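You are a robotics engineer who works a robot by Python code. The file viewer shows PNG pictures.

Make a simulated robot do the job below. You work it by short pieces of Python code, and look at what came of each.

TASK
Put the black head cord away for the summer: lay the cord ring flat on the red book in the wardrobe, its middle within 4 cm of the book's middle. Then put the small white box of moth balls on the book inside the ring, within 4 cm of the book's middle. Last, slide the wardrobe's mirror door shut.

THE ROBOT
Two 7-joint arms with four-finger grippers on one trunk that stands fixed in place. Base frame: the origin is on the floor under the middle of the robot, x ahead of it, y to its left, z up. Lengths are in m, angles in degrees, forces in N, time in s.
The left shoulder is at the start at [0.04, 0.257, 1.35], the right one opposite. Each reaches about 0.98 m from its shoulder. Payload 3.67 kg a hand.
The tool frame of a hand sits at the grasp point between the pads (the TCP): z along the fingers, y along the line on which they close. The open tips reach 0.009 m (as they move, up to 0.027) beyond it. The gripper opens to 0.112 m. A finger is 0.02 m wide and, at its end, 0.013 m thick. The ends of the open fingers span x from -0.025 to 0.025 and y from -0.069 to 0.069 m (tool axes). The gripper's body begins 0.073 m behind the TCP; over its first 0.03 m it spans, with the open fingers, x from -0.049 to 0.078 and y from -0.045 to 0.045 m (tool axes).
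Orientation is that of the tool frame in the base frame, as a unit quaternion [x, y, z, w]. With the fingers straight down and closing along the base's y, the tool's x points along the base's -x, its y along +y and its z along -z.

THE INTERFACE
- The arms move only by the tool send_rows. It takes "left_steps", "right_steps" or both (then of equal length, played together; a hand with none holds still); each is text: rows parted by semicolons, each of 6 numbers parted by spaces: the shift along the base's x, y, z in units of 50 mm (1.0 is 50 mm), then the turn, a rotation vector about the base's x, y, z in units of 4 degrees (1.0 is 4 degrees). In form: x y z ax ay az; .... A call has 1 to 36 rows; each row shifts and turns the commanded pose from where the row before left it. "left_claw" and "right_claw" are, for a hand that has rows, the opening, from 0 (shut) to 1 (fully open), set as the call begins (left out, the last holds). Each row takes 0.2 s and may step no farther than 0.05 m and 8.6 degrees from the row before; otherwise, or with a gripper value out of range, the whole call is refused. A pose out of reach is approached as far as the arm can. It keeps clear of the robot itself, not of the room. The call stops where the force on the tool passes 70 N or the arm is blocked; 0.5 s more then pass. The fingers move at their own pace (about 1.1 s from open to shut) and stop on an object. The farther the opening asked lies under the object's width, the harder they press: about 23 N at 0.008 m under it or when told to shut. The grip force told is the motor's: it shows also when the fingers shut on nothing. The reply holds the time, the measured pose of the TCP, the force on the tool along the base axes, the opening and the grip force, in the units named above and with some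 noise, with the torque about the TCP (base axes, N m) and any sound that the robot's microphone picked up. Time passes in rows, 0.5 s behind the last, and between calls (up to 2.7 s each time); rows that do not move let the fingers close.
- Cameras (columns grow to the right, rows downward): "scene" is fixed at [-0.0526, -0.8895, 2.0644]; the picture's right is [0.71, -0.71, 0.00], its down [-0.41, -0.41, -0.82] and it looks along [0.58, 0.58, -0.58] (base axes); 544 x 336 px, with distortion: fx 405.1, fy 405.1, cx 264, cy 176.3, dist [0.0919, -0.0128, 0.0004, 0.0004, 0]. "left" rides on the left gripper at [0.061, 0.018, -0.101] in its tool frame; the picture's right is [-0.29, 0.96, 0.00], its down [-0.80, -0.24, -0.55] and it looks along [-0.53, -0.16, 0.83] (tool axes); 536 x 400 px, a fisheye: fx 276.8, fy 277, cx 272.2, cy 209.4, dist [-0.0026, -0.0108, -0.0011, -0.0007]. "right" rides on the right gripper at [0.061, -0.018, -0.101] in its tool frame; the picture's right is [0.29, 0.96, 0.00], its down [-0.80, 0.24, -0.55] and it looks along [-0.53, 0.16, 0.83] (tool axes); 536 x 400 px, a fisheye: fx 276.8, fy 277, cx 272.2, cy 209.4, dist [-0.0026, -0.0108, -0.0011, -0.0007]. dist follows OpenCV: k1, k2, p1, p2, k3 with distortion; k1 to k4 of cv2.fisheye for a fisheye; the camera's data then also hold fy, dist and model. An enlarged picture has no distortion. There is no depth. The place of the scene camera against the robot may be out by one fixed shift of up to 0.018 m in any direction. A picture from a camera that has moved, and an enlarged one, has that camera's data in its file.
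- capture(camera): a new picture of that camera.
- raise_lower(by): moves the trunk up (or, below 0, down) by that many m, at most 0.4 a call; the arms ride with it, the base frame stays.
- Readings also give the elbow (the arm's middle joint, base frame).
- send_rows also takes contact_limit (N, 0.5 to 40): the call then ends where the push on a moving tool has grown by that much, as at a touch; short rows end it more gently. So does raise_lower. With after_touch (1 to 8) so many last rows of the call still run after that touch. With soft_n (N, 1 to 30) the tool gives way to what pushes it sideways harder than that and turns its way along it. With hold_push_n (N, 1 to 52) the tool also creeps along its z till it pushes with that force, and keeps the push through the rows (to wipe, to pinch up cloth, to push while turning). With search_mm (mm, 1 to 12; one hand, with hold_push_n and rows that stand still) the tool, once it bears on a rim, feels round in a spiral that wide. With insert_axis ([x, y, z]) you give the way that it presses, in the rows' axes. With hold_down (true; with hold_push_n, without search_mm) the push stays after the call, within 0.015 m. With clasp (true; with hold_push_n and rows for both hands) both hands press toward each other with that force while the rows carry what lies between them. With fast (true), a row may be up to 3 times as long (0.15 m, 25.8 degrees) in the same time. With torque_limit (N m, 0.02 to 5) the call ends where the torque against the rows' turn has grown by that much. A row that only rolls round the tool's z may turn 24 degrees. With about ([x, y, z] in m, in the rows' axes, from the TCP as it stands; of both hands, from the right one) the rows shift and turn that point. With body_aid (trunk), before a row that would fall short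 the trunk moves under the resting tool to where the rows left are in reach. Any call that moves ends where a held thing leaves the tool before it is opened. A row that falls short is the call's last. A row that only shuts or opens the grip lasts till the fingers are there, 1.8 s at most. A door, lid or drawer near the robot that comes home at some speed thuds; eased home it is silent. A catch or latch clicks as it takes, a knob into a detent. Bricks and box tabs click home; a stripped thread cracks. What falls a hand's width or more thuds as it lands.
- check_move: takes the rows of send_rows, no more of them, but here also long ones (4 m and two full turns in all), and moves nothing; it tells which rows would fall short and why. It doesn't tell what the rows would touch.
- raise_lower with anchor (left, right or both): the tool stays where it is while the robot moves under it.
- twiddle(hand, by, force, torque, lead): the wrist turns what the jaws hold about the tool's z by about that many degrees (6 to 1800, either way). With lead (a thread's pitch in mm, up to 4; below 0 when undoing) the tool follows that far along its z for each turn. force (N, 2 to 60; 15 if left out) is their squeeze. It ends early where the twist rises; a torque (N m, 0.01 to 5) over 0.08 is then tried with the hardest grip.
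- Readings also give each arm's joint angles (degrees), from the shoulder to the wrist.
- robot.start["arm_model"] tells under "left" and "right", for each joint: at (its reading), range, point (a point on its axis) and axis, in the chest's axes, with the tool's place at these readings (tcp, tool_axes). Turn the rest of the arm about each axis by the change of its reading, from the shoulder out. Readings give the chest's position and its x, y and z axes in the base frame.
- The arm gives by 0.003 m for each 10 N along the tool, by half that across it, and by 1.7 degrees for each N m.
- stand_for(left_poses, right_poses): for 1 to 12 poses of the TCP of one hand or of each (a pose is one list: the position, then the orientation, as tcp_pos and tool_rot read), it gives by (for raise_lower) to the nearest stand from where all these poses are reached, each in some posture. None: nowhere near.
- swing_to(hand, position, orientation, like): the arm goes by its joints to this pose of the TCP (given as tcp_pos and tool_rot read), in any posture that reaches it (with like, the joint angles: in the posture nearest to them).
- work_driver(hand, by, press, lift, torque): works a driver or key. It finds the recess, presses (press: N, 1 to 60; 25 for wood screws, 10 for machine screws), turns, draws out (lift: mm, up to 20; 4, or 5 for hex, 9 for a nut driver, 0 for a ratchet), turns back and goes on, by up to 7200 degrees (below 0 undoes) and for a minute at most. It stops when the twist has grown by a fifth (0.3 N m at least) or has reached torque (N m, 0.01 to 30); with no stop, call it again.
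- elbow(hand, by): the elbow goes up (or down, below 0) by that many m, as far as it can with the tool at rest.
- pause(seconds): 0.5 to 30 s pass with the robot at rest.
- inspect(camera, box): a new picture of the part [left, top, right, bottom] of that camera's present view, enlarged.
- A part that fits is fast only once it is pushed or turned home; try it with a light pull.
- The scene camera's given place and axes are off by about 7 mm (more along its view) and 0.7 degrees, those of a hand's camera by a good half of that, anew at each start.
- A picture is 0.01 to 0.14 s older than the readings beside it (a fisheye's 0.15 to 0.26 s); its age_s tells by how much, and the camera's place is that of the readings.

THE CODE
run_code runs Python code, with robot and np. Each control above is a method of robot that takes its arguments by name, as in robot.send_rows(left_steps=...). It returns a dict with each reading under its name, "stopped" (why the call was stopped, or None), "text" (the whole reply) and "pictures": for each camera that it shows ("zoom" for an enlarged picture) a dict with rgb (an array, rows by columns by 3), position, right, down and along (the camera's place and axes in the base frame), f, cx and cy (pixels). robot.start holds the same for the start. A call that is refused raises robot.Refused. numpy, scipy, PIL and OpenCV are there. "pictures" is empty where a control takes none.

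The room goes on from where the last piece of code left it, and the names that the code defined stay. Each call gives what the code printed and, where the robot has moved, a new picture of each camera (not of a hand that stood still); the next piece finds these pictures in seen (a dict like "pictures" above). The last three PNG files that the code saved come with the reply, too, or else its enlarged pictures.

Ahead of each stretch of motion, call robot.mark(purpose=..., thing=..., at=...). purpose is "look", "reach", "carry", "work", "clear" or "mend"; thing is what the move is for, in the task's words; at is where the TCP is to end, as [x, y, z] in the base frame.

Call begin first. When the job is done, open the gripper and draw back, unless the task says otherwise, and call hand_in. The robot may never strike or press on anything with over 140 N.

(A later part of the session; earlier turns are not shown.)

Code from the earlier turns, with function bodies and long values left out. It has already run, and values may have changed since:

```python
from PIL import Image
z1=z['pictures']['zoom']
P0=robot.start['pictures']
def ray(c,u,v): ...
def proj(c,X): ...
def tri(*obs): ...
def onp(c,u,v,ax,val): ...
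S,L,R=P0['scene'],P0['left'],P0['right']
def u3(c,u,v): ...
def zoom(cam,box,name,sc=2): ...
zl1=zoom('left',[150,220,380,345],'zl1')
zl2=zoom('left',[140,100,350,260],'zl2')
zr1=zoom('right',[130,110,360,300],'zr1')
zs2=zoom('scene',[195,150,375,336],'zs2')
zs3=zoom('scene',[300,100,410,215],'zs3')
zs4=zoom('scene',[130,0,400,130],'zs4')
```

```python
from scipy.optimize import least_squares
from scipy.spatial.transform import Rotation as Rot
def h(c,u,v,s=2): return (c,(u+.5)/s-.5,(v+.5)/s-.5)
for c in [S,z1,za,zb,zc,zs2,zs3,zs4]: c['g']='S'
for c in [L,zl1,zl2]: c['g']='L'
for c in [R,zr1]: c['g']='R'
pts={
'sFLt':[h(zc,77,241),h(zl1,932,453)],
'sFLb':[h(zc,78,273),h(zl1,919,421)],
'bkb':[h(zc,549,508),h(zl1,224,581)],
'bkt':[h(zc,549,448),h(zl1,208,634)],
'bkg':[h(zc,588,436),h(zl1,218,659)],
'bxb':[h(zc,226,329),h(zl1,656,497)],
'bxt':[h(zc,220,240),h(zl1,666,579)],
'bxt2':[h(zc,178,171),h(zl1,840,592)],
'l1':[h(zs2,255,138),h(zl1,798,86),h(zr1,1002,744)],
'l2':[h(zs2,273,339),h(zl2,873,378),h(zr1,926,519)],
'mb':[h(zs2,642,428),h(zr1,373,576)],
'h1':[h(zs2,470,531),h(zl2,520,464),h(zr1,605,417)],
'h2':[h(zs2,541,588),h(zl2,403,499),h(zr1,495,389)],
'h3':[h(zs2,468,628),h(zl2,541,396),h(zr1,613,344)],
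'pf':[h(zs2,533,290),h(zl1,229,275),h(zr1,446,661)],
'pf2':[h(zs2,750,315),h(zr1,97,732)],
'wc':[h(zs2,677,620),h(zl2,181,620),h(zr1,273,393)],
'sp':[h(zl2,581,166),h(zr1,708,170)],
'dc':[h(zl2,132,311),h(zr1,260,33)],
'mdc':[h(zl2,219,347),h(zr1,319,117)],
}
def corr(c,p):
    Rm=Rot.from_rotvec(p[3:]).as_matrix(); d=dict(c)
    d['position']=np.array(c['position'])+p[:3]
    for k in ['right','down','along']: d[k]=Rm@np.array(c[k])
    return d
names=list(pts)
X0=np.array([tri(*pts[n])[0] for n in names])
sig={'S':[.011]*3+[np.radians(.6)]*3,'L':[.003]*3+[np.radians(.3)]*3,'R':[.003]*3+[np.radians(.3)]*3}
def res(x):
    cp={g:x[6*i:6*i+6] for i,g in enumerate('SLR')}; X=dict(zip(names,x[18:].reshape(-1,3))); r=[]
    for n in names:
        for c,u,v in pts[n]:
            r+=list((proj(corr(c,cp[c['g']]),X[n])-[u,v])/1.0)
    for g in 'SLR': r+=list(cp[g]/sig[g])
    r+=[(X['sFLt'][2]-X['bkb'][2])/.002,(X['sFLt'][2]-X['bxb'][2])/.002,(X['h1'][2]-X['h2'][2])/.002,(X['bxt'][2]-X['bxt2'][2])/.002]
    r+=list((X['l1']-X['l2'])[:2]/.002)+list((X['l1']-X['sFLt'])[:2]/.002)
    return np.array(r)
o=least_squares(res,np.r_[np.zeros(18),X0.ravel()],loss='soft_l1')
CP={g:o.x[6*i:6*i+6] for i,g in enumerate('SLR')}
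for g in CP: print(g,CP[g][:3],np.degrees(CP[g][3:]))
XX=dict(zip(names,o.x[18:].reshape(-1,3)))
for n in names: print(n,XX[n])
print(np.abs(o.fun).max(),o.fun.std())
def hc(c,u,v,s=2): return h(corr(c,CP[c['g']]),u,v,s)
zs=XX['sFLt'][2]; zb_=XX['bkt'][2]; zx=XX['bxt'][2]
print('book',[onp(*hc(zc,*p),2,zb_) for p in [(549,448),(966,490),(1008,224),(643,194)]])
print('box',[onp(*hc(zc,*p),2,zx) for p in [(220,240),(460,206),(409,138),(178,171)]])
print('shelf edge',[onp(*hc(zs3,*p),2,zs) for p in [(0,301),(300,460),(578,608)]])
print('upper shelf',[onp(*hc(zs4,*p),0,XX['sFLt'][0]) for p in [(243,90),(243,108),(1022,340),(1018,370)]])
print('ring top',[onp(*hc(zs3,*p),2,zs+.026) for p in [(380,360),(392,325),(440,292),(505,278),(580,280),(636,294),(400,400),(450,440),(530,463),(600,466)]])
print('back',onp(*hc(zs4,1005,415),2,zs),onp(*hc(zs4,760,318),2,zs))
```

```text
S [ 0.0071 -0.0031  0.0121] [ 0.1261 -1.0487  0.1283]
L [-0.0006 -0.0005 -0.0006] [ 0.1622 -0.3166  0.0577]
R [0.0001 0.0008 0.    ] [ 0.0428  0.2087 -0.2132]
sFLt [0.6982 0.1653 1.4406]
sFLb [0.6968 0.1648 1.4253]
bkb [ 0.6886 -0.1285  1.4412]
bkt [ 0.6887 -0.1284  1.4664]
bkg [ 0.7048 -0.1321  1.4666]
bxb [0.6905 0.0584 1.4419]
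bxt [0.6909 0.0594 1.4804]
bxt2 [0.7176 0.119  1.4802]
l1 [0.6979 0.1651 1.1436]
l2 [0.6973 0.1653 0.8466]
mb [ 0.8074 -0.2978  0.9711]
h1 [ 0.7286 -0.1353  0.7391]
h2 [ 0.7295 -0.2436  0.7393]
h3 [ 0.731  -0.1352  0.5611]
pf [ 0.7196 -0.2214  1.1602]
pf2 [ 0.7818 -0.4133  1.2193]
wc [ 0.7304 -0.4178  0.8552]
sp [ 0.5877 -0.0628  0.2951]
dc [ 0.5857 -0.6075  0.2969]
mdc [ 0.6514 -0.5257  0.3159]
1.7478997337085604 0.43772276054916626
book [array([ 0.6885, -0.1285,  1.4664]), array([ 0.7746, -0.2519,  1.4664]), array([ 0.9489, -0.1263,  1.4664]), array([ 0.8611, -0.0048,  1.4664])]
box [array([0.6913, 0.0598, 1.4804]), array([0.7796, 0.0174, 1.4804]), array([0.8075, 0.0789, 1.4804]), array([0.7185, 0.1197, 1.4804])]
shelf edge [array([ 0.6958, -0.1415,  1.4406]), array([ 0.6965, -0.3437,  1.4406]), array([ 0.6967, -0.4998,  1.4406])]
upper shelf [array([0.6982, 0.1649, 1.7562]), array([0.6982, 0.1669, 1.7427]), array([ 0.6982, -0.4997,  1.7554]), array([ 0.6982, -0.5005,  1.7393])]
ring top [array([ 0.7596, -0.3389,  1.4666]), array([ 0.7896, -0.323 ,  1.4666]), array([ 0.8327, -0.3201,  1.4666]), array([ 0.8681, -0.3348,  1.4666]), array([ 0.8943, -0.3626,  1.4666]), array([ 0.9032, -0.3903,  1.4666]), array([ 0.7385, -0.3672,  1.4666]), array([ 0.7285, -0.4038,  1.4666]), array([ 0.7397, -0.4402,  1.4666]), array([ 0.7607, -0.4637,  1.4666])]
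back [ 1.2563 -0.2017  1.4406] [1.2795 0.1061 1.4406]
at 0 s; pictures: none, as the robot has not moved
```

```python
print('handle base top',[onp(*hc(zb,398,434),0,x) for x in (.62,.63,.64)])
print('handle bar',[onp(*hc(zb,342,490),0,x) for x in (.59,.60,.61)],[onp(*hc(zb,312,660),0,x) for x in (.59,.60,.61)])
print('door edge',[onp(*hc(zb,*p),0,.63) for p in [(415,5),(300,600)]])
print('front door edge',[onp(*hc(zb,*p),0,.586) for p in [(535,5),(408,660),(590,5)]])
print('mirror door front corner',tri(hc(zl2,203,325),hc(zr1,318,88)))
print('side wall front',tri(hc(zl2,812,42),hc(zr1,893,175)), tri(hc(zl2,790,95),hc(zr1,895,212)))
print('side wall edge L',[onp(*hc(zl2,*p),1,.165) for p in [(790,105),(900,330),(1070,690)]],[onp(*hc(zl1,*p),1,.165) for p in [(800,20),(990,440)]])
zw=zoom('scene',[60,0,190,175],'zw')
zw2=zoom('scene',[70,0,170,90],'zw2')
AM=robot.start['arm_model']
CH0=np.array(robot.start['chest position']); CA=np.array(robot.start['chest axes'])
def fk(hand,q,ch=None):
    m=AM[hand]; ch=CH0 if ch is None else ch
    T=np.eye(4); P=[];A=[]
    for i in range(7):
        a=np.array(m['axis'][i]);a=a/np.linalg.norm(a);p=np.array(m['point'][i])
        P.append(T[:3,:3]@p+T[:3,3]);A.append(T[:3,:3]@a)
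        Ri=Rot.from_rotvec(a*np.radians(q[i]-m['at'][i])).as_matrix()
        Ti=np.eye(4);Ti[:3,:3]=Ri;Ti[:3,3]=p-Ri@p;T=T@Ti
    tcp=T[:3,:3]@np.array(m['tcp'])+T[:3,3]; Rm=T[:3,:3]@np.array(m['tool_axes']).T
    B=CA.T
    return ch+B@tcp,B@Rm,np.array([ch+B@p for p in P]),np.array([B@a for a in A])
for hand in ['left','right']:
    t,Rm,P,A=fk(hand,robot.start[hand+'_joint angles']);print(t,P,A)
```

```text
handle base top [array([ 0.62  , -0.5749,  1.2185]), array([ 0.63  , -0.5702,  1.2056]), array([ 0.64  , -0.5654,  1.1927])]
handle bar [array([ 0.59  , -0.5705,  1.2056]), array([ 0.6   , -0.5654,  1.1919]), array([ 0.61  , -0.5603,  1.1782])] [array([ 0.59  , -0.572 ,  1.0927]), array([ 0.6   , -0.567 ,  1.0772]), array([ 0.61  , -0.5619,  1.0617])]
door edge [array([ 0.63  , -0.5413,  1.4257]), array([ 0.63  , -0.5403,  1.0638])]
front door edge [array([ 0.586 , -0.6073,  1.496 ]), array([ 0.586 , -0.616 ,  1.1426]), array([ 0.586 , -0.6259,  1.508 ])]
mirror door front corner (array([ 0.6225, -0.5329,  0.3092]), [0.0005, 0.0005])
side wall front (array([0.5727, 0.2163, 0.0749]), [0.0009, 0.0009]) (array([0.574 , 0.1723, 0.314 ]), [0.0081, 0.0081])
side wall edge L [array([0.5767, 0.165 , 0.4006]), array([0.5464, 0.165 , 1.1933]), array([0.5406, 0.165 , 1.4867])] [array([0.6007, 0.165 , 1.2518]), array([0.5759, 0.165 , 1.546 ])]
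zw (333, 544, 3) 784.9 536.0 335.3 [ 0.5766  0.5773 -0.5782]
zw2 (333, 544, 3) 1525.4 802.8 650.8 [ 0.5766  0.5773 -0.5782]
[0.4116 0.1074 1.6342] [[0.0396 0.1814 1.3498]
 [0.0396 0.2568 1.3498]
 [0.0729 0.2961 1.4418]
 [0.1676 0.361  1.6618]
 [0.2486 0.2934 1.741 ]
 [0.4108 0.108  1.8557]
 [0.411  0.108  1.8007]] [[ 0.     -1.      0.    ]
 [-0.9403 -0.      0.3404]
 [-0.3159 -0.373  -0.8724]
 [ 0.7895  0.4067 -0.4597]
 [-0.5972  0.6821 -0.422 ]
 [ 0.7523  0.6589  0.0004]
 [-0.0033  0.0033  1.    ]]
[ 0.2898 -0.1925  1.6324] [[ 0.0396 -0.1808  1.3498]
 [ 0.0396 -0.2563  1.3498]
 [ 0.0318 -0.3147  1.4372]
 [ 0.0343 -0.4315  1.6562]
 [ 0.1148 -0.3667  1.7381]
 [ 0.2888 -0.1932  1.8539]
 [ 0.2891 -0.193   1.7989]] [[ 0.     -1.      0.    ]
 [-0.996   0.     -0.0889]
 [-0.074  -0.5548  0.8287]
 [-0.7666  0.5631  0.3085]
 [ 0.6407  0.6388  0.426 ]
 [-0.7057  0.7085 -0.0009]
 [ 0.0045  0.0032 -1.    ]]
at 0 s; pictures: zw.png, zw2.png
```

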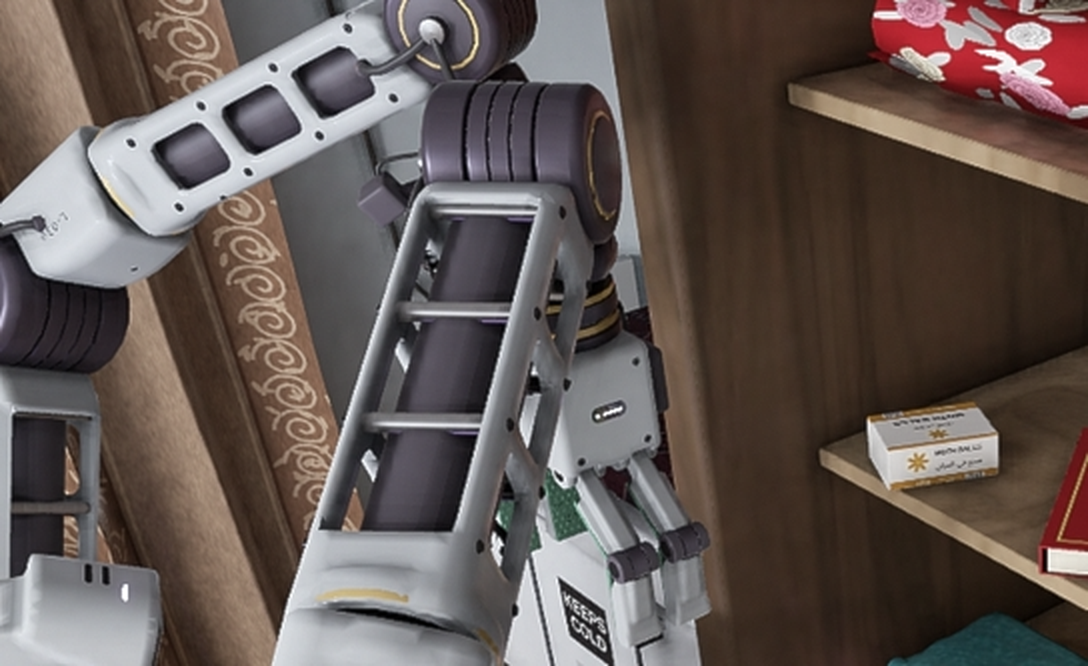

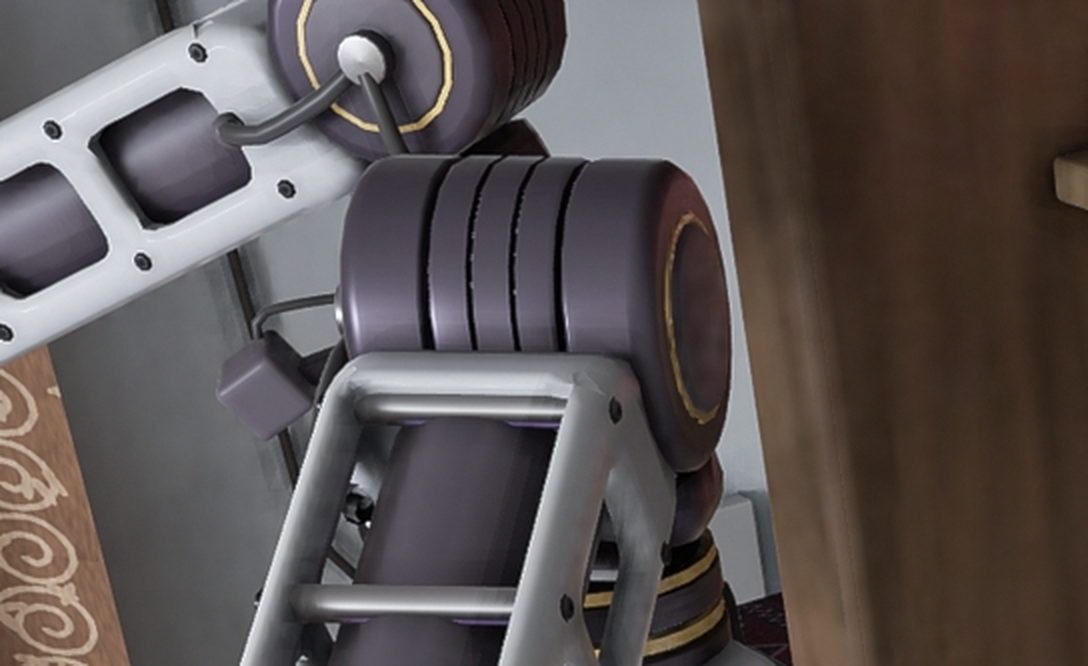

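```python
def ori(psi,th,roll=0):
    p,t=np.radians(psi),np.radians(th)
    z=np.array([np.sin(t)*np.cos(p),np.sin(t)*np.sin(p),-np.cos(t)]);x=np.array([np.cos(t)*np.cos(p),np.cos(t)*np.sin(p),np.sin(t)])
    return Rot.from_matrix(np.c_[x,np.cross(z,x),z])*Rot.from_rotvec([0,0,np.radians(roll)])
def rows(poses):
    out=[]
    for (p0,r0),(p1,r1) in zip(poses[:-1],poses[1:]):
        out.append(' '.join('%.4f'%v for v in np.r_[(np.array(p1)-p0)/.05,np.degrees((r1*r0.inv()).as_rotvec())/4]))
    return '; '.join(out)
def ease(n,a=.25):
    t=(np.arange(n)+.5)/n; v=np.minimum(1,np.minimum(t,1-t)/a); return np.r_[0,np.cumsum(v)/v.sum()]
st=robot.start
cur={k:(np.array(st[k+'_tcp_pos']),Rot.from_quat(st[k+'_tool_rot'])) for k in ['left','right']}
def flip_path(hand,p1,psi,th,roll0,n):
    p0,r0=cur[hand]; out=[]
    for s in ease(n):
        out.append((p0+(np.array(p1)-p0)*s,ori(psi*s,th*s,roll0*(1-s))))
    out[0]=(p0,r0)
    return out
for hand,p1,psi in [('right',(.70,-.345,1.57),15),('left',(.66,.06,1.57),-8)]:
    for r0 in (180,-180):
        pa=flip_path(hand,p1,psi,48,r0,32)
        try:
            r=robot.check_move(**{hand+'_steps':rows(pa)}); print(hand,r0,r['text'])
        except robot.Refused as e: print(hand,r0,e)
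```

```text
right 180 right hand would fall short: row 10, 11, 12, 13, 14, 15, 16, 17, 18, 19, 20, 21, 22, 23, 24, 25, 26, 27, 28, 29, 30, 31 (row 10: joint 6, 7 at its end (1 is at the shoulder); short by 0.012 m and 6.0 degrees; another posture of the arm reaches the last pose; with body_aid the robot looks for a place from which the rows are in reach)
right -180 every row is in reach
left 180 every row is in reach
left -180 left hand would fall short: row 11, 12, 13, 14, 15, 16, 17, 18, 19, 20, 21, 22, 23, 24, 25, 26, 27, 28, 29, 30 (row 11: joint 6, 7 at its end (1 is at the shoulder); short by 0.008 m and 6.0 degrees; another posture of the arm reaches the last pose; with body_aid the robot looks for a place from which the rows are in reach)
at 0 s; pictures: scene
```

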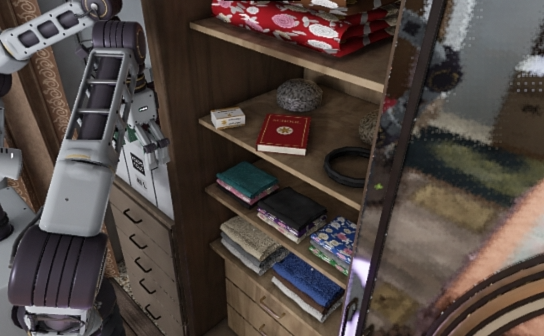

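```python
def show(r):
    print('stopped',r['stopped']); print(r['text'])
def bigs(names,s=2):
    for k in names:
        im=Image.fromarray(robot.capture(camera=k)['pictures'][k]['rgb']); im.resize((im.width*s,im.height*s),Image.LANCZOS).save(k+'.png')
robot.mark(purpose='reach',thing='black head cord ring',at=[0.79,-0.318,1.48])
pa=flip_path('right',(.70,-.342,1.57),15,48,-180,30)
r=robot.send_rows(right_steps=rows(pa),right_claw=0.55); show(r)
cur['right']=pa[-1]
```

```text
stopped None
clock: 7.3
left_tcp_pos: [0.4168, 0.1067, 1.6369]
left_tool_rot: [0.0, 1.0, 0.0, 0.0]
left_wrist_force: [0.0, 0.2, 0.4]
left_ft_torque: [0.0, 0.02, 0.01]
left_finger_gap: 0.1119
left_grasp_force: 0.0
left_joint angles: [160.3, 22.0, -116.0, 72.8, -30.4, 114.7, -131.0]
left_elbow: [0.1647, 0.3586, 1.6639]
right_tcp_pos: [0.6964, -0.3395, 1.5679]
right_tool_rot: [0.906, 0.119, 0.402, -0.055]
right_wrist_force: [-0.1, -0.6, -0.2]
right_ft_torque: [-0.02, -0.01, 0.02]
right_finger_gap: 0.0619
right_grasp_force: 0.2
right_joint angles: [-22.2, 136.5, 40.4, 78.2, -52.9, 57.2, 4.9]
right_elbow: [0.1622, -0.483, 1.5889]
right joints allow a turn about the tool's z of: [170.0, -180.0]
trunk travel left (down, up): [-0.47, 0.044]
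chest position: [0.0048, -0.0015, 1.3538]
chest axes: [[1.0, 0.0, -0.0038], [0.0, 1.0, 0.001], [0.0038, -0.001, 1.0]]
at 7 s; pictures: scene, right
```

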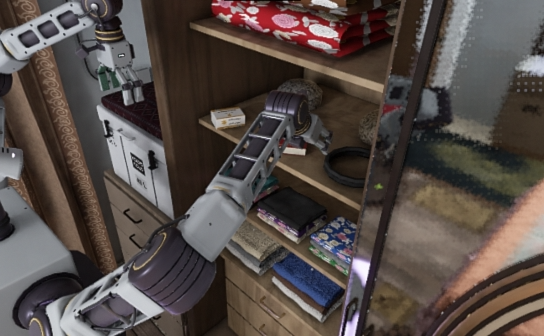

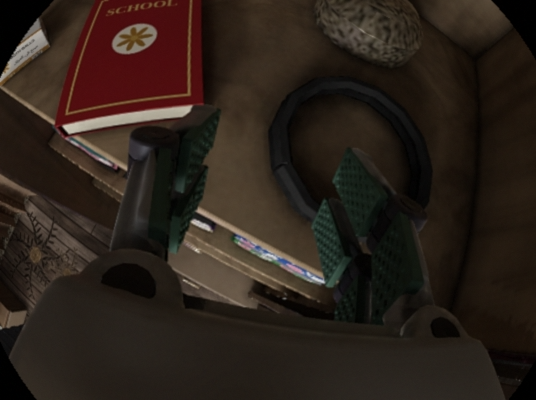

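```python
def zoomb(cam,box,name,sc=2,gam=.6):
    z=robot.inspect(camera=cam,box=box)['pictures']['zoom']; z['g']=cam[0].upper()
    a=(255*(z['rgb']/255.)**gam).astype(np.uint8)
    Image.fromarray(a).resize((a.shape[1]*sc,a.shape[0]*sc),Image.LANCZOS).save(name+'.png')
    return z
R1=robot.capture(camera='right')['pictures']['right']; R1['g']='R'
print({k:v for k,v in R1.items() if k!='rgb'})
zr2=zoomb('right',[255,60,445,250],'zr2')
zr3=zoomb('right',[40,0,230,160],'zr3')
zs5=zoomb('scene',[250,80,400,200],'zs5',gam=.7)
```

```text
{'position': array([ 0.6589, -0.3293,  1.6809]), 'right': array([ 0.4359, -0.875 ,  0.2108]), 'down': array([-0.8518, -0.4767, -0.2173]), 'along': array([ 0.2907, -0.0848, -0.953 ]), 'f': 276.8, 'cx': 272.2, 'cy': 209.4, 'fy': 277.0, 'dist': array([-0.0026, -0.0108, -0.0011, -0.0007]), 'model': 'fisheye', 'age_s': 0.199, 'g': 'R'}
at 7 s; pictures: zr2.png, zr3.png, zs5.png
```

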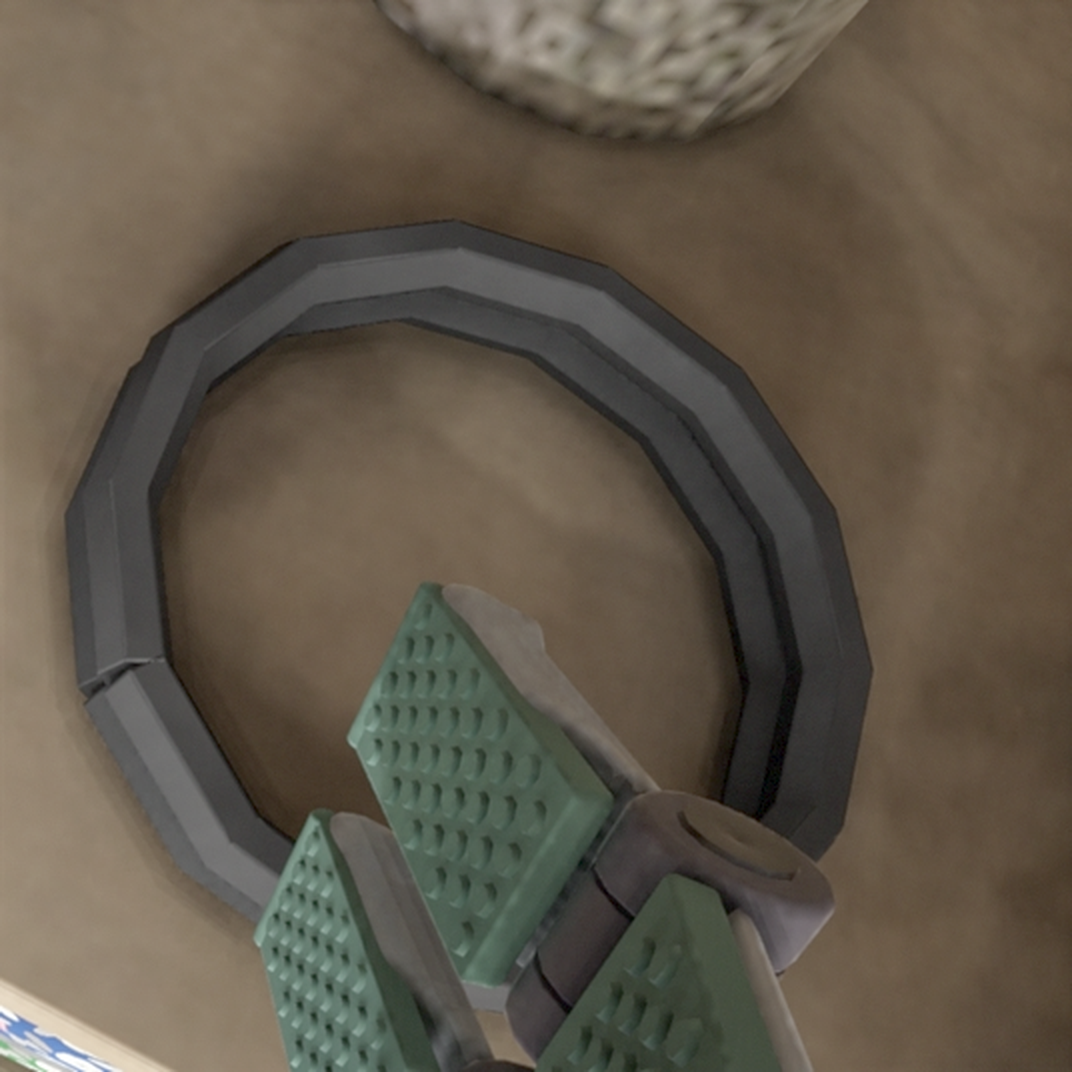

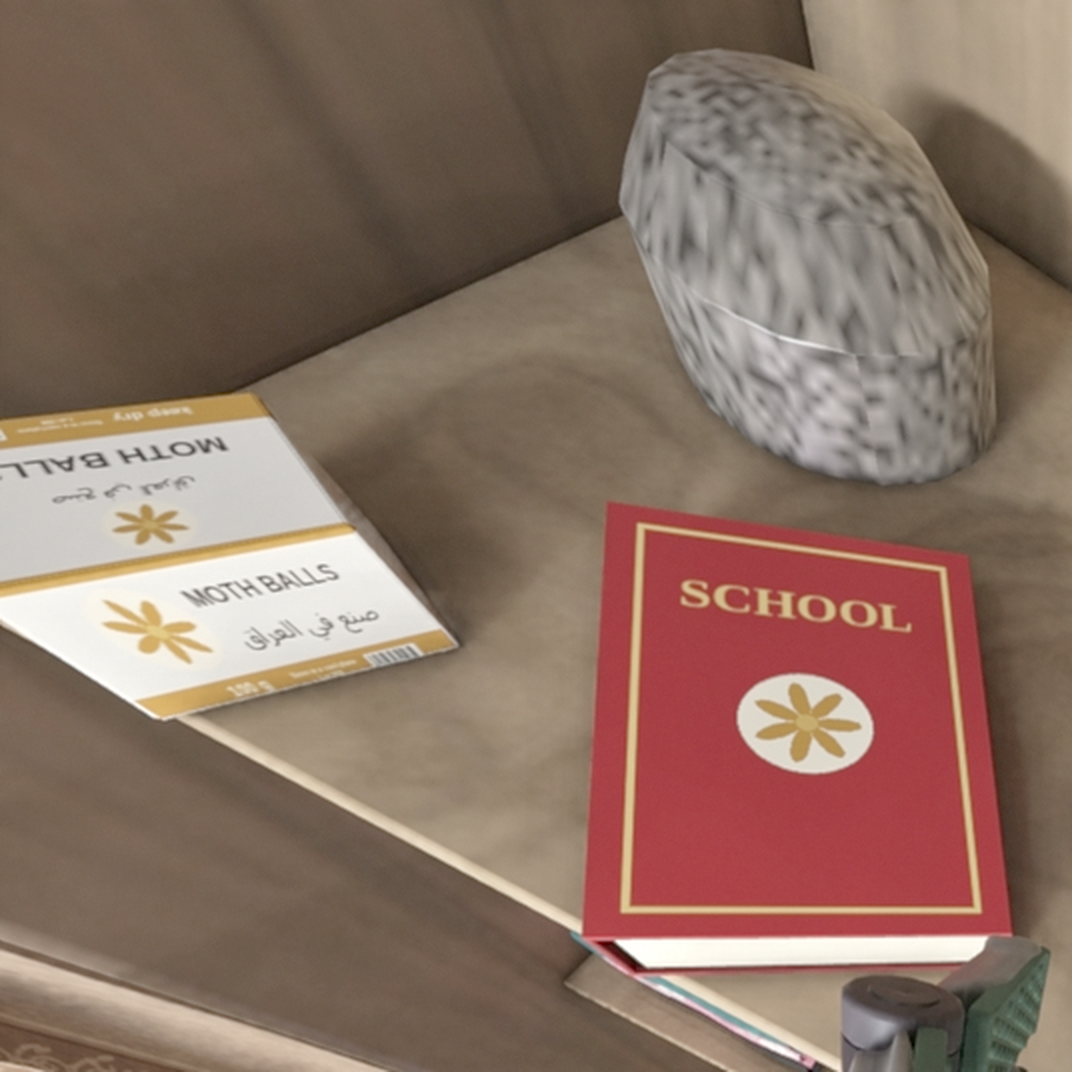

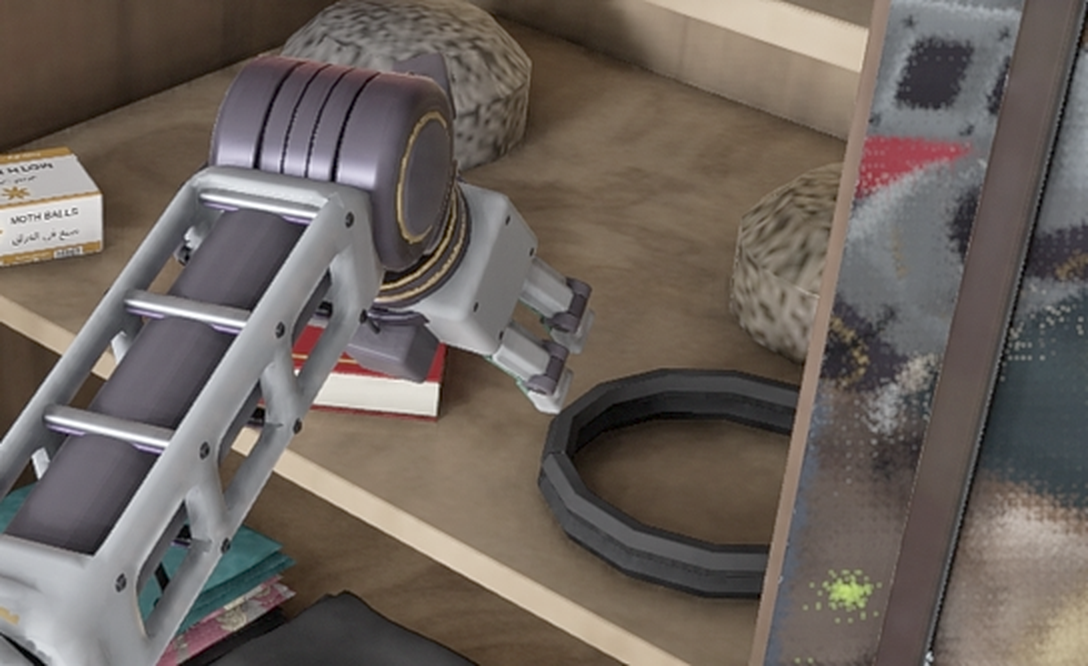

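```python
print('book')
for a,b in [((549,448),(582,937)),((1008,224),(968,555)),((643,194),(608,502)),((791,334),(805,722)),((549,508),(637,974)),((966,490),(1011,933))]:
    print(tri(hc(zc,*a),h(zr3,*b)), onp(*h(zr3,*b),2,1.4664))
print('box')
for a,b in [((226,329),(162,720)),((460,292),(459,647)),((460,206),(352,526)),((409,138),(254,392))]:
    print(tri(hc(zc,*a),h(zr3,*b)))
print('seam',tri(hc(zs5,555,452),h(zr2,120,668)))
top=[(113,672),(100,490),(185,345),(315,280),(455,262),(595,305),(712,403),(790,520),(820,665),(215,860)]
for zt in (1.462,1.466,1.470):
    Q=np.array([onp(*h(zr2,*p),2,zt) for p in top])
    f=least_squares(lambda x:np.hypot(Q[:,0]-x[0],Q[:,1]-x[1])-x[2],[.8,-.4,.08]);print(zt,f.x,f.fun)
print(Q)
inner=[(215,385),(283,335),(408,321),(530,355),(640,440),(718,555),(745,688)]
Q=np.array([onp(*h(zr2,*p),2,1.445) for p in inner]);f=least_squares(lambda x:np.hypot(Q[:,0]-x[0],Q[:,1]-x[1])-x[2],[.8,-.4,.08]);print(f.x,f.fun)
print('tube width',onp(*h(zr2,70,590),2,1.459),onp(*h(zr2,162,580),2,1.459))
# finger tips in tool frame
tp=np.array(r['right_tcp_pos']);Rt=Rot.from_quat(r['right_tool_rot'])
def intool(c,u,v,y):
    o,d=ray(c,u,v);o=Rt.inv().apply(o-tp);d=Rt.inv().apply(d);return o+d*(y-o[1])/d[1]
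for p in [(425,584),(348,738),(315,812),(255,940)]: print(intool(*h(zr2,*p),0.031))
```

```text
book
(array([ 0.6935, -0.1224,  1.4628]), [0.001, 0.001]) [ 0.6928 -0.1244  1.4664]
(array([ 0.9677, -0.114 ,  1.4566]), [0.002, 0.002]) [ 0.9566 -0.1237  1.4664]
(array([0.8749, 0.0093, 1.4582]), [0.0012, 0.0012]) [ 0.868  -0.001   1.4664]
(array([ 0.8275, -0.1186,  1.4581]), [0.0005, 0.0005]) [ 0.8212 -0.1258  1.4664]
(array([ 0.6948, -0.1218,  1.4359]), [0.0002, 0.0002]) [ 0.6903 -0.1474  1.4664]
(array([ 0.7849, -0.245 ,  1.4593]), [0.0009, 0.0009]) [ 0.7815 -0.2483  1.4664]
box
(array([0.695 , 0.0648, 1.4394]), [0.0013, 0.0013])
(array([0.7846, 0.0242, 1.4387]), [0.0009, 0.0009])
(array([0.7855, 0.0243, 1.4776]), [0.0015, 0.0015])
(array([0.8144, 0.0868, 1.4772]), [0.0015, 0.0015])
seam (array([ 0.7631, -0.3376,  1.4667]), [0.0002, 0.0002])
1.462 [ 0.8215 -0.4023  0.0874] [-0.0001  0.0012 -0.0003 -0.0026  0.      0.0018  0.0007  0.0007 -0.0019
  0.0004]
1.466 [ 0.8185 -0.401   0.0858] [-0.0001  0.0012 -0.0002 -0.0026  0.      0.0018  0.0007  0.0007 -0.0019
  0.0004]
1.47 [ 0.8155 -0.3996  0.0842] [-0.0001  0.0012 -0.0002 -0.0026  0.      0.0017  0.0008  0.0007 -0.0019
  0.0004]
[[ 0.7598 -0.3365  1.47  ]
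 [ 0.7933 -0.3171  1.47  ]
 [ 0.8337 -0.3176  1.47  ]
 [ 0.8658 -0.3353  1.47  ]
 [ 0.8906 -0.3614  1.47  ]
 [ 0.9014 -0.3953  1.47  ]
 [ 0.8948 -0.4303  1.47  ]
 [ 0.8773 -0.4579  1.47  ]
 [ 0.8466 -0.4759  1.47  ]
 [ 0.7361 -0.3704  1.47  ]]
[ 0.8268 -0.4015  0.0786] [-0.0008  0.001   0.      0.0001 -0.0007  0.0002  0.0002]
tube width [ 0.7765 -0.3212  1.459 ] [ 0.789  -0.3369  1.459 ]
[0.0257 0.031  0.0283]
[0.0048 0.031  0.0292]
[-0.0058  0.031   0.0284]
[-0.0268  0.031   0.0279]
at 7 s; pictures: none, as the robot has not moved
```

```python
def corr(c,p):
    B=np.c_[c['right'],c['down'],c['along']]; d=dict(c)
    Rm=Rot.from_rotvec(B@p[3:]).as_matrix()
    d['position']=np.array(c['position'])+B@p[:3]
    for k in ['right','down','along']: d[k]=Rm@np.array(c[k])
    return d
pts['bkt'].append(h(zr3,582,937)); pts['bkb'].append(h(zr3,637,974)); pts['bkg'].append(h(zr3,626,909)); pts['bxb'].append(h(zr3,162,720))
pts.update({'bk2':[h(zc,966,490),h(zr3,1011,933)],'bk3':[h(zc,1008,224),h(zr3,968,555)],'bk4':[h(zc,643,194),h(zr3,608,502)],'bkf':[h(zc,791,334),h(zr3,805,722)],
'bxb3':[h(zc,460,292),h(zr3,459,647)],'bxt3':[h(zc,460,206),h(zr3,352,526)],'bxt4':[h(zc,409,138),h(zr3,254,392)],'seam':[h(zs5,555,452),h(zr2,120,668)]})
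pts['l1'].append(h(zr3,566,985))
def bundle():
    global CP,XX
    names=list(pts); X0=np.array([tri(*pts[n])[0] for n in names])
    def res(x):
        cp={g:x[6*i:6*i+6] for i,g in enumerate('SLR')}; X=dict(zip(names,x[18:].reshape(-1,3))); r=[]
        for n in names:
            for c,u,v in pts[n]: r+=list((proj(corr(c,cp[c['g']]),X[n])-[u,v])/1.0)
        for g in 'SLR': r+=list(cp[g]/sig[g])
        for grp in [('sFLt','bkb','bxb','bxb3'),('h1','h2'),('bxt','bxt2','bxt3','bxt4'),('bkt','bk2','bk3','bk4','bkf','bkg')]:
            zz=np.array([X[n][2] for n in grp]); r+=list((zz-zz.mean())/.001)
        r+=list((X['l1']-X['l2'])[:2]/.002)+list((X['l1']-X['sFLt'])[:2]/.002)
        return np.array(r)
    o=least_squares(res,np.r_[np.zeros(18),X0.ravel()],loss='soft_l1')
    CP={g:o.x[6*i:6*i+6] for i,g in enumerate('SLR')}; XX=dict(zip(names,o.x[18:].reshape(-1,3)))
    for g in CP: print(g,CP[g][:3],np.degrees(CP[g][3:]))
    for n in names:
        if n[0] in 'sb': print(n,XX[n])
    print(np.abs(o.fun).max(),o.fun.std())
bundle()
print('book mid',np.mean([XX[n] for n in ('bkt','bk2','bk3','bk4')],0),'box mid',np.mean([XX[n] for n in ('bxt','bxt2','bxt3','bxt4')],0))
Q=np.array([onp(*hc(zr2,*p),2,XX['seam'][2]) for p in top]);f=least_squares(lambda x:np.hypot(Q[:,0]-x[0],Q[:,1]-x[1])-x[2],[.8,-.4,.08]);print(f.x,Q[:3])
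for p in [(425,584),(348,738),(315,812),(255,940)]: print(intool(*hc(zr2,*p),0.031))
```

```text
S [ 0.0062 -0.0143 -0.0068] [ 0.7969  0.3836 -0.6688]
L [0.0006 0.0012 0.0002] [-0.2863  0.2878 -0.008 ]
R [-0.      0.0028  0.0009] [ 0.2055 -0.0168  0.0669]
sFLt [0.7008 0.1666 1.4415]
sFLb [0.6995 0.1661 1.4259]
bkb [ 0.692  -0.1279  1.4419]
bkt [ 0.6913 -0.1273  1.4675]
bkg [ 0.7079 -0.1311  1.4674]
bxb [0.6932 0.0597 1.4428]
bxt [0.6934 0.0606 1.4813]
bxt2 [0.7202 0.1203 1.4812]
sp [ 0.5918 -0.0631  0.2886]
bk2 [ 0.779  -0.25    1.4669]
bk3 [ 0.9533 -0.1253  1.4673]
bk4 [ 0.8656 -0.0029  1.4669]
bkf [ 0.8189 -0.1282  1.4673]
bxb3 [0.782  0.0191 1.4425]
bxt3 [0.7825 0.0189 1.4814]
bxt4 [0.8111 0.0808 1.4812]
seam [ 0.7587 -0.3383  1.4714]
3.2814502450224268 0.5055693382479125
book mid [ 0.8223 -0.1264  1.4671] box mid [0.7518 0.0702 1.4813]
[ 0.8123 -0.3997  0.0833] [[ 0.7572 -0.3374  1.4714]
 [ 0.7903 -0.3182  1.4714]
 [ 0.8303 -0.3187  1.4714]]
[0.0238 0.031  0.026 ]
[0.0032 0.031  0.027 ]
[-0.0073  0.031   0.0263]
[-0.028  0.031  0.026]
at 7 s; pictures: none, as the robot has not moved
```

```python
from scipy.spatial.transform import Slerp
from scipy.interpolate import PchipInterpolator
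def path(way,n,a=.25,w=0.003):
    P=np.array([p for p,_ in way],float); Rs=[r for _,r in way]
    d=np.array([np.hypot(np.linalg.norm(P[i+1]-P[i]),w*np.degrees((Rs[i+1]*Rs[i].inv()).magnitude())) for i in range(len(P)-1)])
    t=np.r_[0,np.cumsum(d)]/d.sum(); s=np.clip(ease(n,a),0,1); t[-1]=1
    pp=PchipInterpolator(t,P)(s); rr=Slerp(t,Rot.concatenate(Rs))(s)
    return [(pp[i],rr[i]) for i in range(n+1)]
def meas(r,hand): return np.array(r[hand+'_tcp_pos']),Rot.from_quat(r[hand+'_tool_rot'])
def err(r,hand):
    p,q=meas(r,hand); print(hand,'meas-cmd',p-cur[hand][0],np.degrees((q*cur[hand][1].inv()).as_rotvec()))
rr=robot.capture(camera='right'); print(rr.keys())
if 'right_tcp_pos' in rr: err(rr,'right')
G=ori(30,45)
pa=path([cur['right'],((.762,-.335,1.525),G),((.775,-.328,1.486),G)],14)
print(robot.check_move(right_steps=rows(pa))['text'])
robot.mark(purpose='reach',thing='black head cord ring',at=[0.775,-0.328,1.486])
r=robot.send_rows(right_steps=rows(pa[:10]),right_claw=0.45); cur['right']=pa[9]
r=robot.send_rows(right_steps=rows(pa[9:]),contact_limit=5); cur['right']=pa[-1]; show(r); err(r,'right')
```

```text
dict_keys(['stopped', 'text', 'taken', 'pictures'])
every row is in reach
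stopped None
clock: 12.0
left_tcp_pos: [0.4169, 0.1067, 1.6368]
left_tool_rot: [0.0, 1.0, 0.0, 0.0]
left_wrist_force: [-0.5, -0.4, 0.5]
left_ft_torque: [0.01, 0.0, 0.01]
left_finger_gap: 0.1119
left_grasp_force: 0.0
left_joint angles: [160.3, 22.1, -115.9, 72.9, -30.4, 114.7, -130.9]
left_elbow: [0.1664, 0.3639, 1.6589]
right_tcp_pos: [0.7718, -0.3271, 1.4832]
right_tool_rot: [0.892, 0.239, 0.37, -0.099]
right_wrist_force: [0.1, 0.6, -0.3]
right_ft_torque: [-0.03, -0.02, 0.0]
right_finger_gap: 0.0504
right_grasp_force: 0.2
right_joint angles: [-41.5, 139.8, 48.1, 63.7, -42.0, 57.2, -19.9]
right_elbow: [0.2445, -0.4613, 1.5479]
right joints allow a turn about the tool's z of: [200.0, -160.0]
trunk travel left (down, up): [-0.47, 0.044]
chest position: [0.0059, -0.001, 1.3543]
chest axes: [[1.0, 0.0, -0.0044], [0.0, 1.0, 0.001], [0.0044, -0.001, 1.0]]
right meas-cmd [-0.0032  0.0009 -0.0028] [ 0.0146 -0.0533 -0.0071]
at 12 s; pictures: scene, right
```

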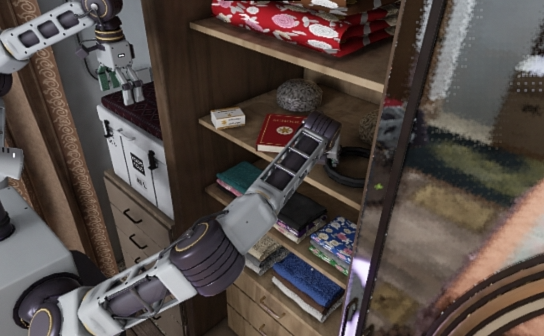

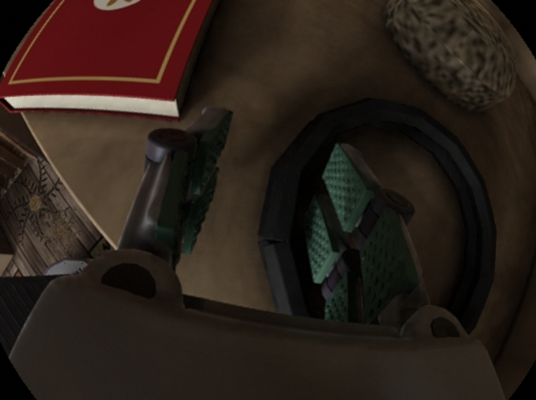

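```python
zr4=zoomb('right',[170,90,400,320],'zr4',gam=.5)
R2=robot.capture(camera='right')['pictures']['right'];R2['g']='R'
tp,Rt=meas(r,'right')
for nm,uv in [('seam',(275,241))]:
    print(nm,tri(hc(R2,*uv,s=1),hc(zr2,120,668),hc(zs5,555,452)))
for X in [XX['seam'],Q[1],Q[2]]: print(Rt.inv().apply(X-tp),proj(corr(zr4,CP['R']),X)*2)
```

```text
seam (array([ 0.7619, -0.3392,  1.4699]), [0.0014, 0.0025, 0.0011])
[-0.0203  0.0032 -0.0036] [446.2557 706.5657]
[0.0061 0.0015 0.0228] [497.8012 397.0095]
[0.0304 0.022  0.0472] [700.5593 193.4001]
at 12 s; pictures: zr4.png
```

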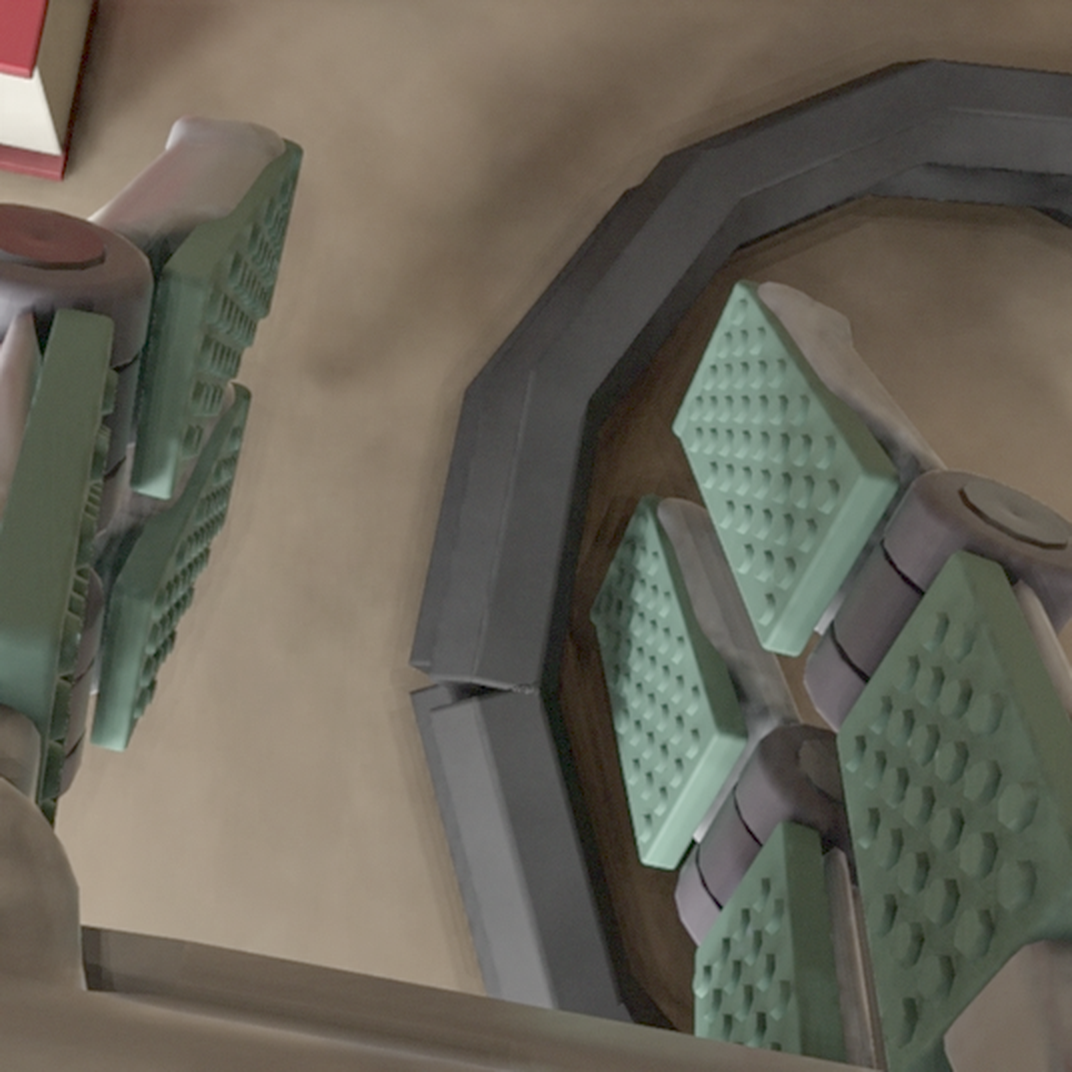

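```python
p0=cur['right'][0]; p1=p0+np.array([.003,-.003,-.002])
pa=[cur['right'],((p0+p1)/2,G),(p1,G),(p1,G),(p1,G)]
r=robot.send_rows(right_steps=rows(pa),right_claw=0.0); cur['right']=pa[-1]; show(r); err(r,'right')
zr5=zoomb('right',[170,90,400,320],'zr5',gam=.5)
```

```text
stopped None
clock: 12.9
left_tcp_pos: [0.4165, 0.1072, 1.6369]
left_tool_rot: [0.0, 1.0, 0.0, 0.0]
left_wrist_force: [-0.3, -0.4, 0.4]
left_mean force: [0.15, 0.18, 0.45]
left_ft_torque: [0.0, 0.0, 0.01]
left_finger_gap: 0.1119
left_grasp_force: 0.0
left_joint angles: [160.3, 22.0, -115.9, 72.8, -30.4, 114.7, -131.0]
left_elbow: [0.167, 0.3626, 1.6625]
right_tcp_pos: [0.7736, -0.3277, 1.4827]
right_tool_rot: [0.892, 0.239, 0.37, -0.102]
right_wrist_force: [-1.7, 1.4, 2.6]
right_mean force: [-1.3, 0.64, 3.24]
right_ft_torque: [0.15, 0.02, 0.06]
right_finger_gap: 0.0152
right_grasp_force: 22.8
right_joint angles: [-42.1, 139.9, 48.4, 62.9, -41.5, 57.4, -20.4]
right_elbow: [0.2466, -0.4635, 1.547]
right joints allow a turn about the tool's z of: [200.0, -160.0]
trunk travel left (down, up): [-0.47, 0.044]
chest position: [0.005, -0.0014, 1.3544]
chest axes: [[1.0, 0.0, -0.0037], [0.0, 1.0, 0.0007], [0.0037, -0.0007, 1.0]]
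right meas-cmd [-0.0044  0.0033 -0.0013] [0.3214 0.029  0.12  ]
at 13 s; pictures: scene, right, zr5.png
```

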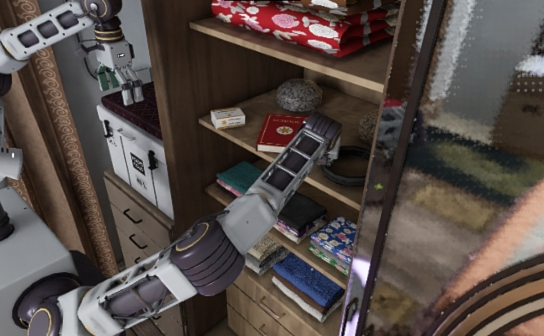

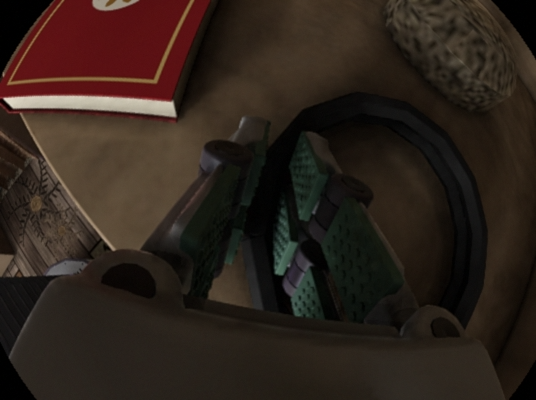

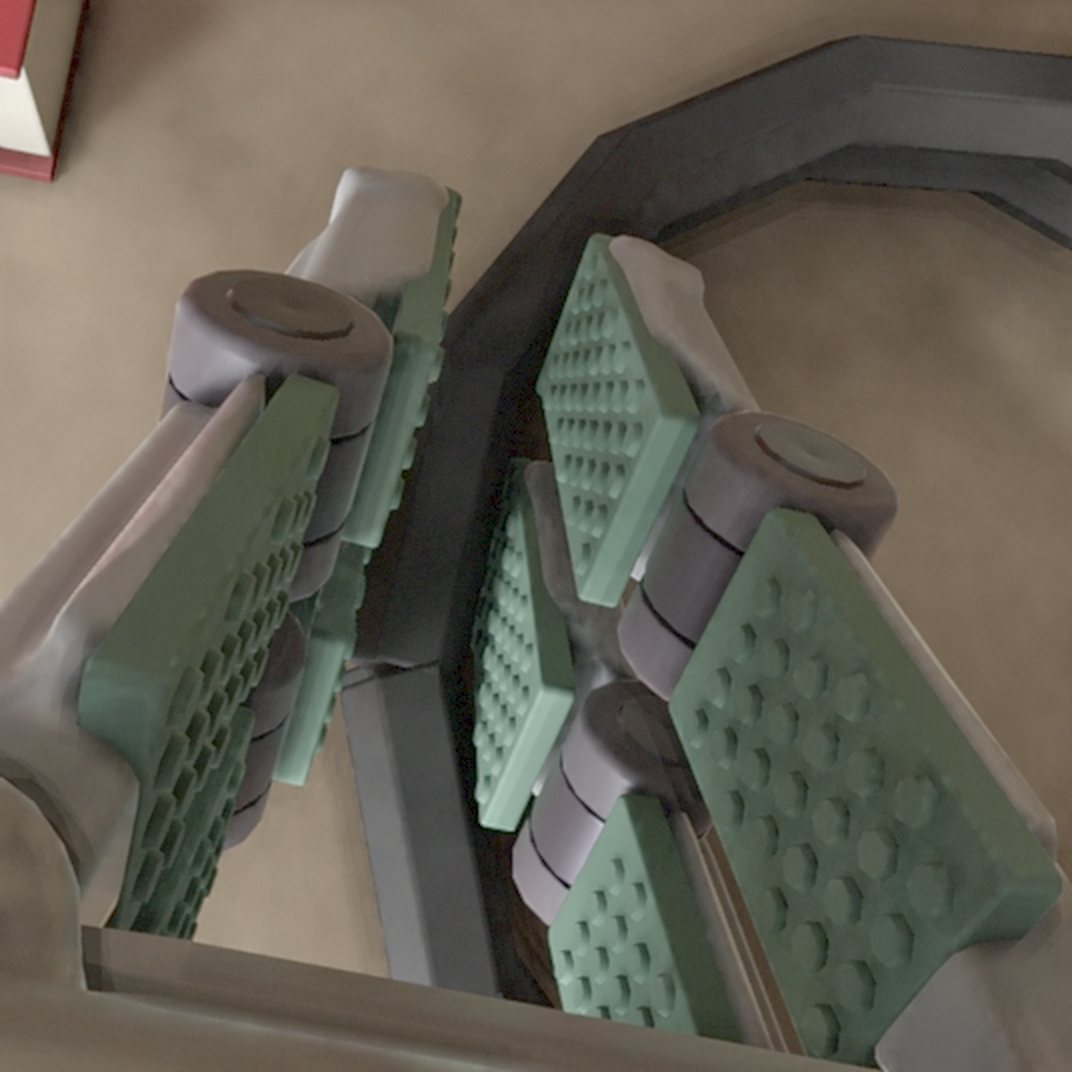

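```python
R3=robot.capture(camera='right')['pictures']['right'];R3['g']='R'
gr0=meas(r,'right')
robot.mark(purpose='carry',thing='black head cord ring',at=[0.781,-0.054,1.508])
pa=path([cur['right'],(cur['right'][0]+[0,0,.046],G)],6,a=.4)
r=robot.send_rows(right_steps=rows(pa)); cur['right']=pa[-1]; show(r); err(r,'right')
R4=robot.capture(camera='right')['pictures']['right'];R4['g']='R'
zr6=zoomb('right',[170,90,400,320],'zr6',gam=.5)
zs6=zoomb('scene',[250,80,400,200],'zs6',gam=.7)
Image.fromarray(np.hstack([(255*(c['rgb']/255.)**.5).astype(np.uint8) for c in (R3,R4)])).resize((2144,800),Image.LANCZOS).save('cmp.png')
```

```text
stopped None
clock: 14.6
left_tcp_pos: [0.4167, 0.1064, 1.6369]
left_tool_rot: [0.0, 1.0, 0.0, 0.0]
left_wrist_force: [-0.5, -0.3, -0.1]
left_ft_torque: [0.02, -0.02, -0.01]
left_finger_gap: 0.1119
left_grasp_force: 0.0
left_joint angles: [160.4, 22.1, -115.9, 72.9, -30.4, 114.7, -130.9]
left_elbow: [0.1658, 0.3642, 1.6638]
right_tcp_pos: [0.774, -0.328, 1.5282]
right_tool_rot: [0.892, 0.238, 0.37, -0.102]
right_wrist_force: [0.6, -0.5, -1.2]
right_ft_torque: [0.05, 0.04, 0.02]
right_finger_gap: 0.0126
right_grasp_force: 23.3
right_joint angles: [-41.4, 143.6, 49.5, 55.5, -39.4, 62.9, -21.7]
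right_elbow: [0.2526, -0.4449, 1.5589]
right joints allow a turn about the tool's z of: [190.0, -150.0]
trunk travel left (down, up): [-0.47, 0.044]
chest position: [0.0066, -0.0028, 1.354]
chest axes: [[1.0, 0.0, -0.0044], [0.0, 1.0, 0.0011], [0.0044, -0.0011, 1.0]]
right meas-cmd [-0.004   0.003  -0.0018] [0.3638 0.0403 0.0177]
at 15 s; pictures: scene, right, zr6.png, zs6.png
```

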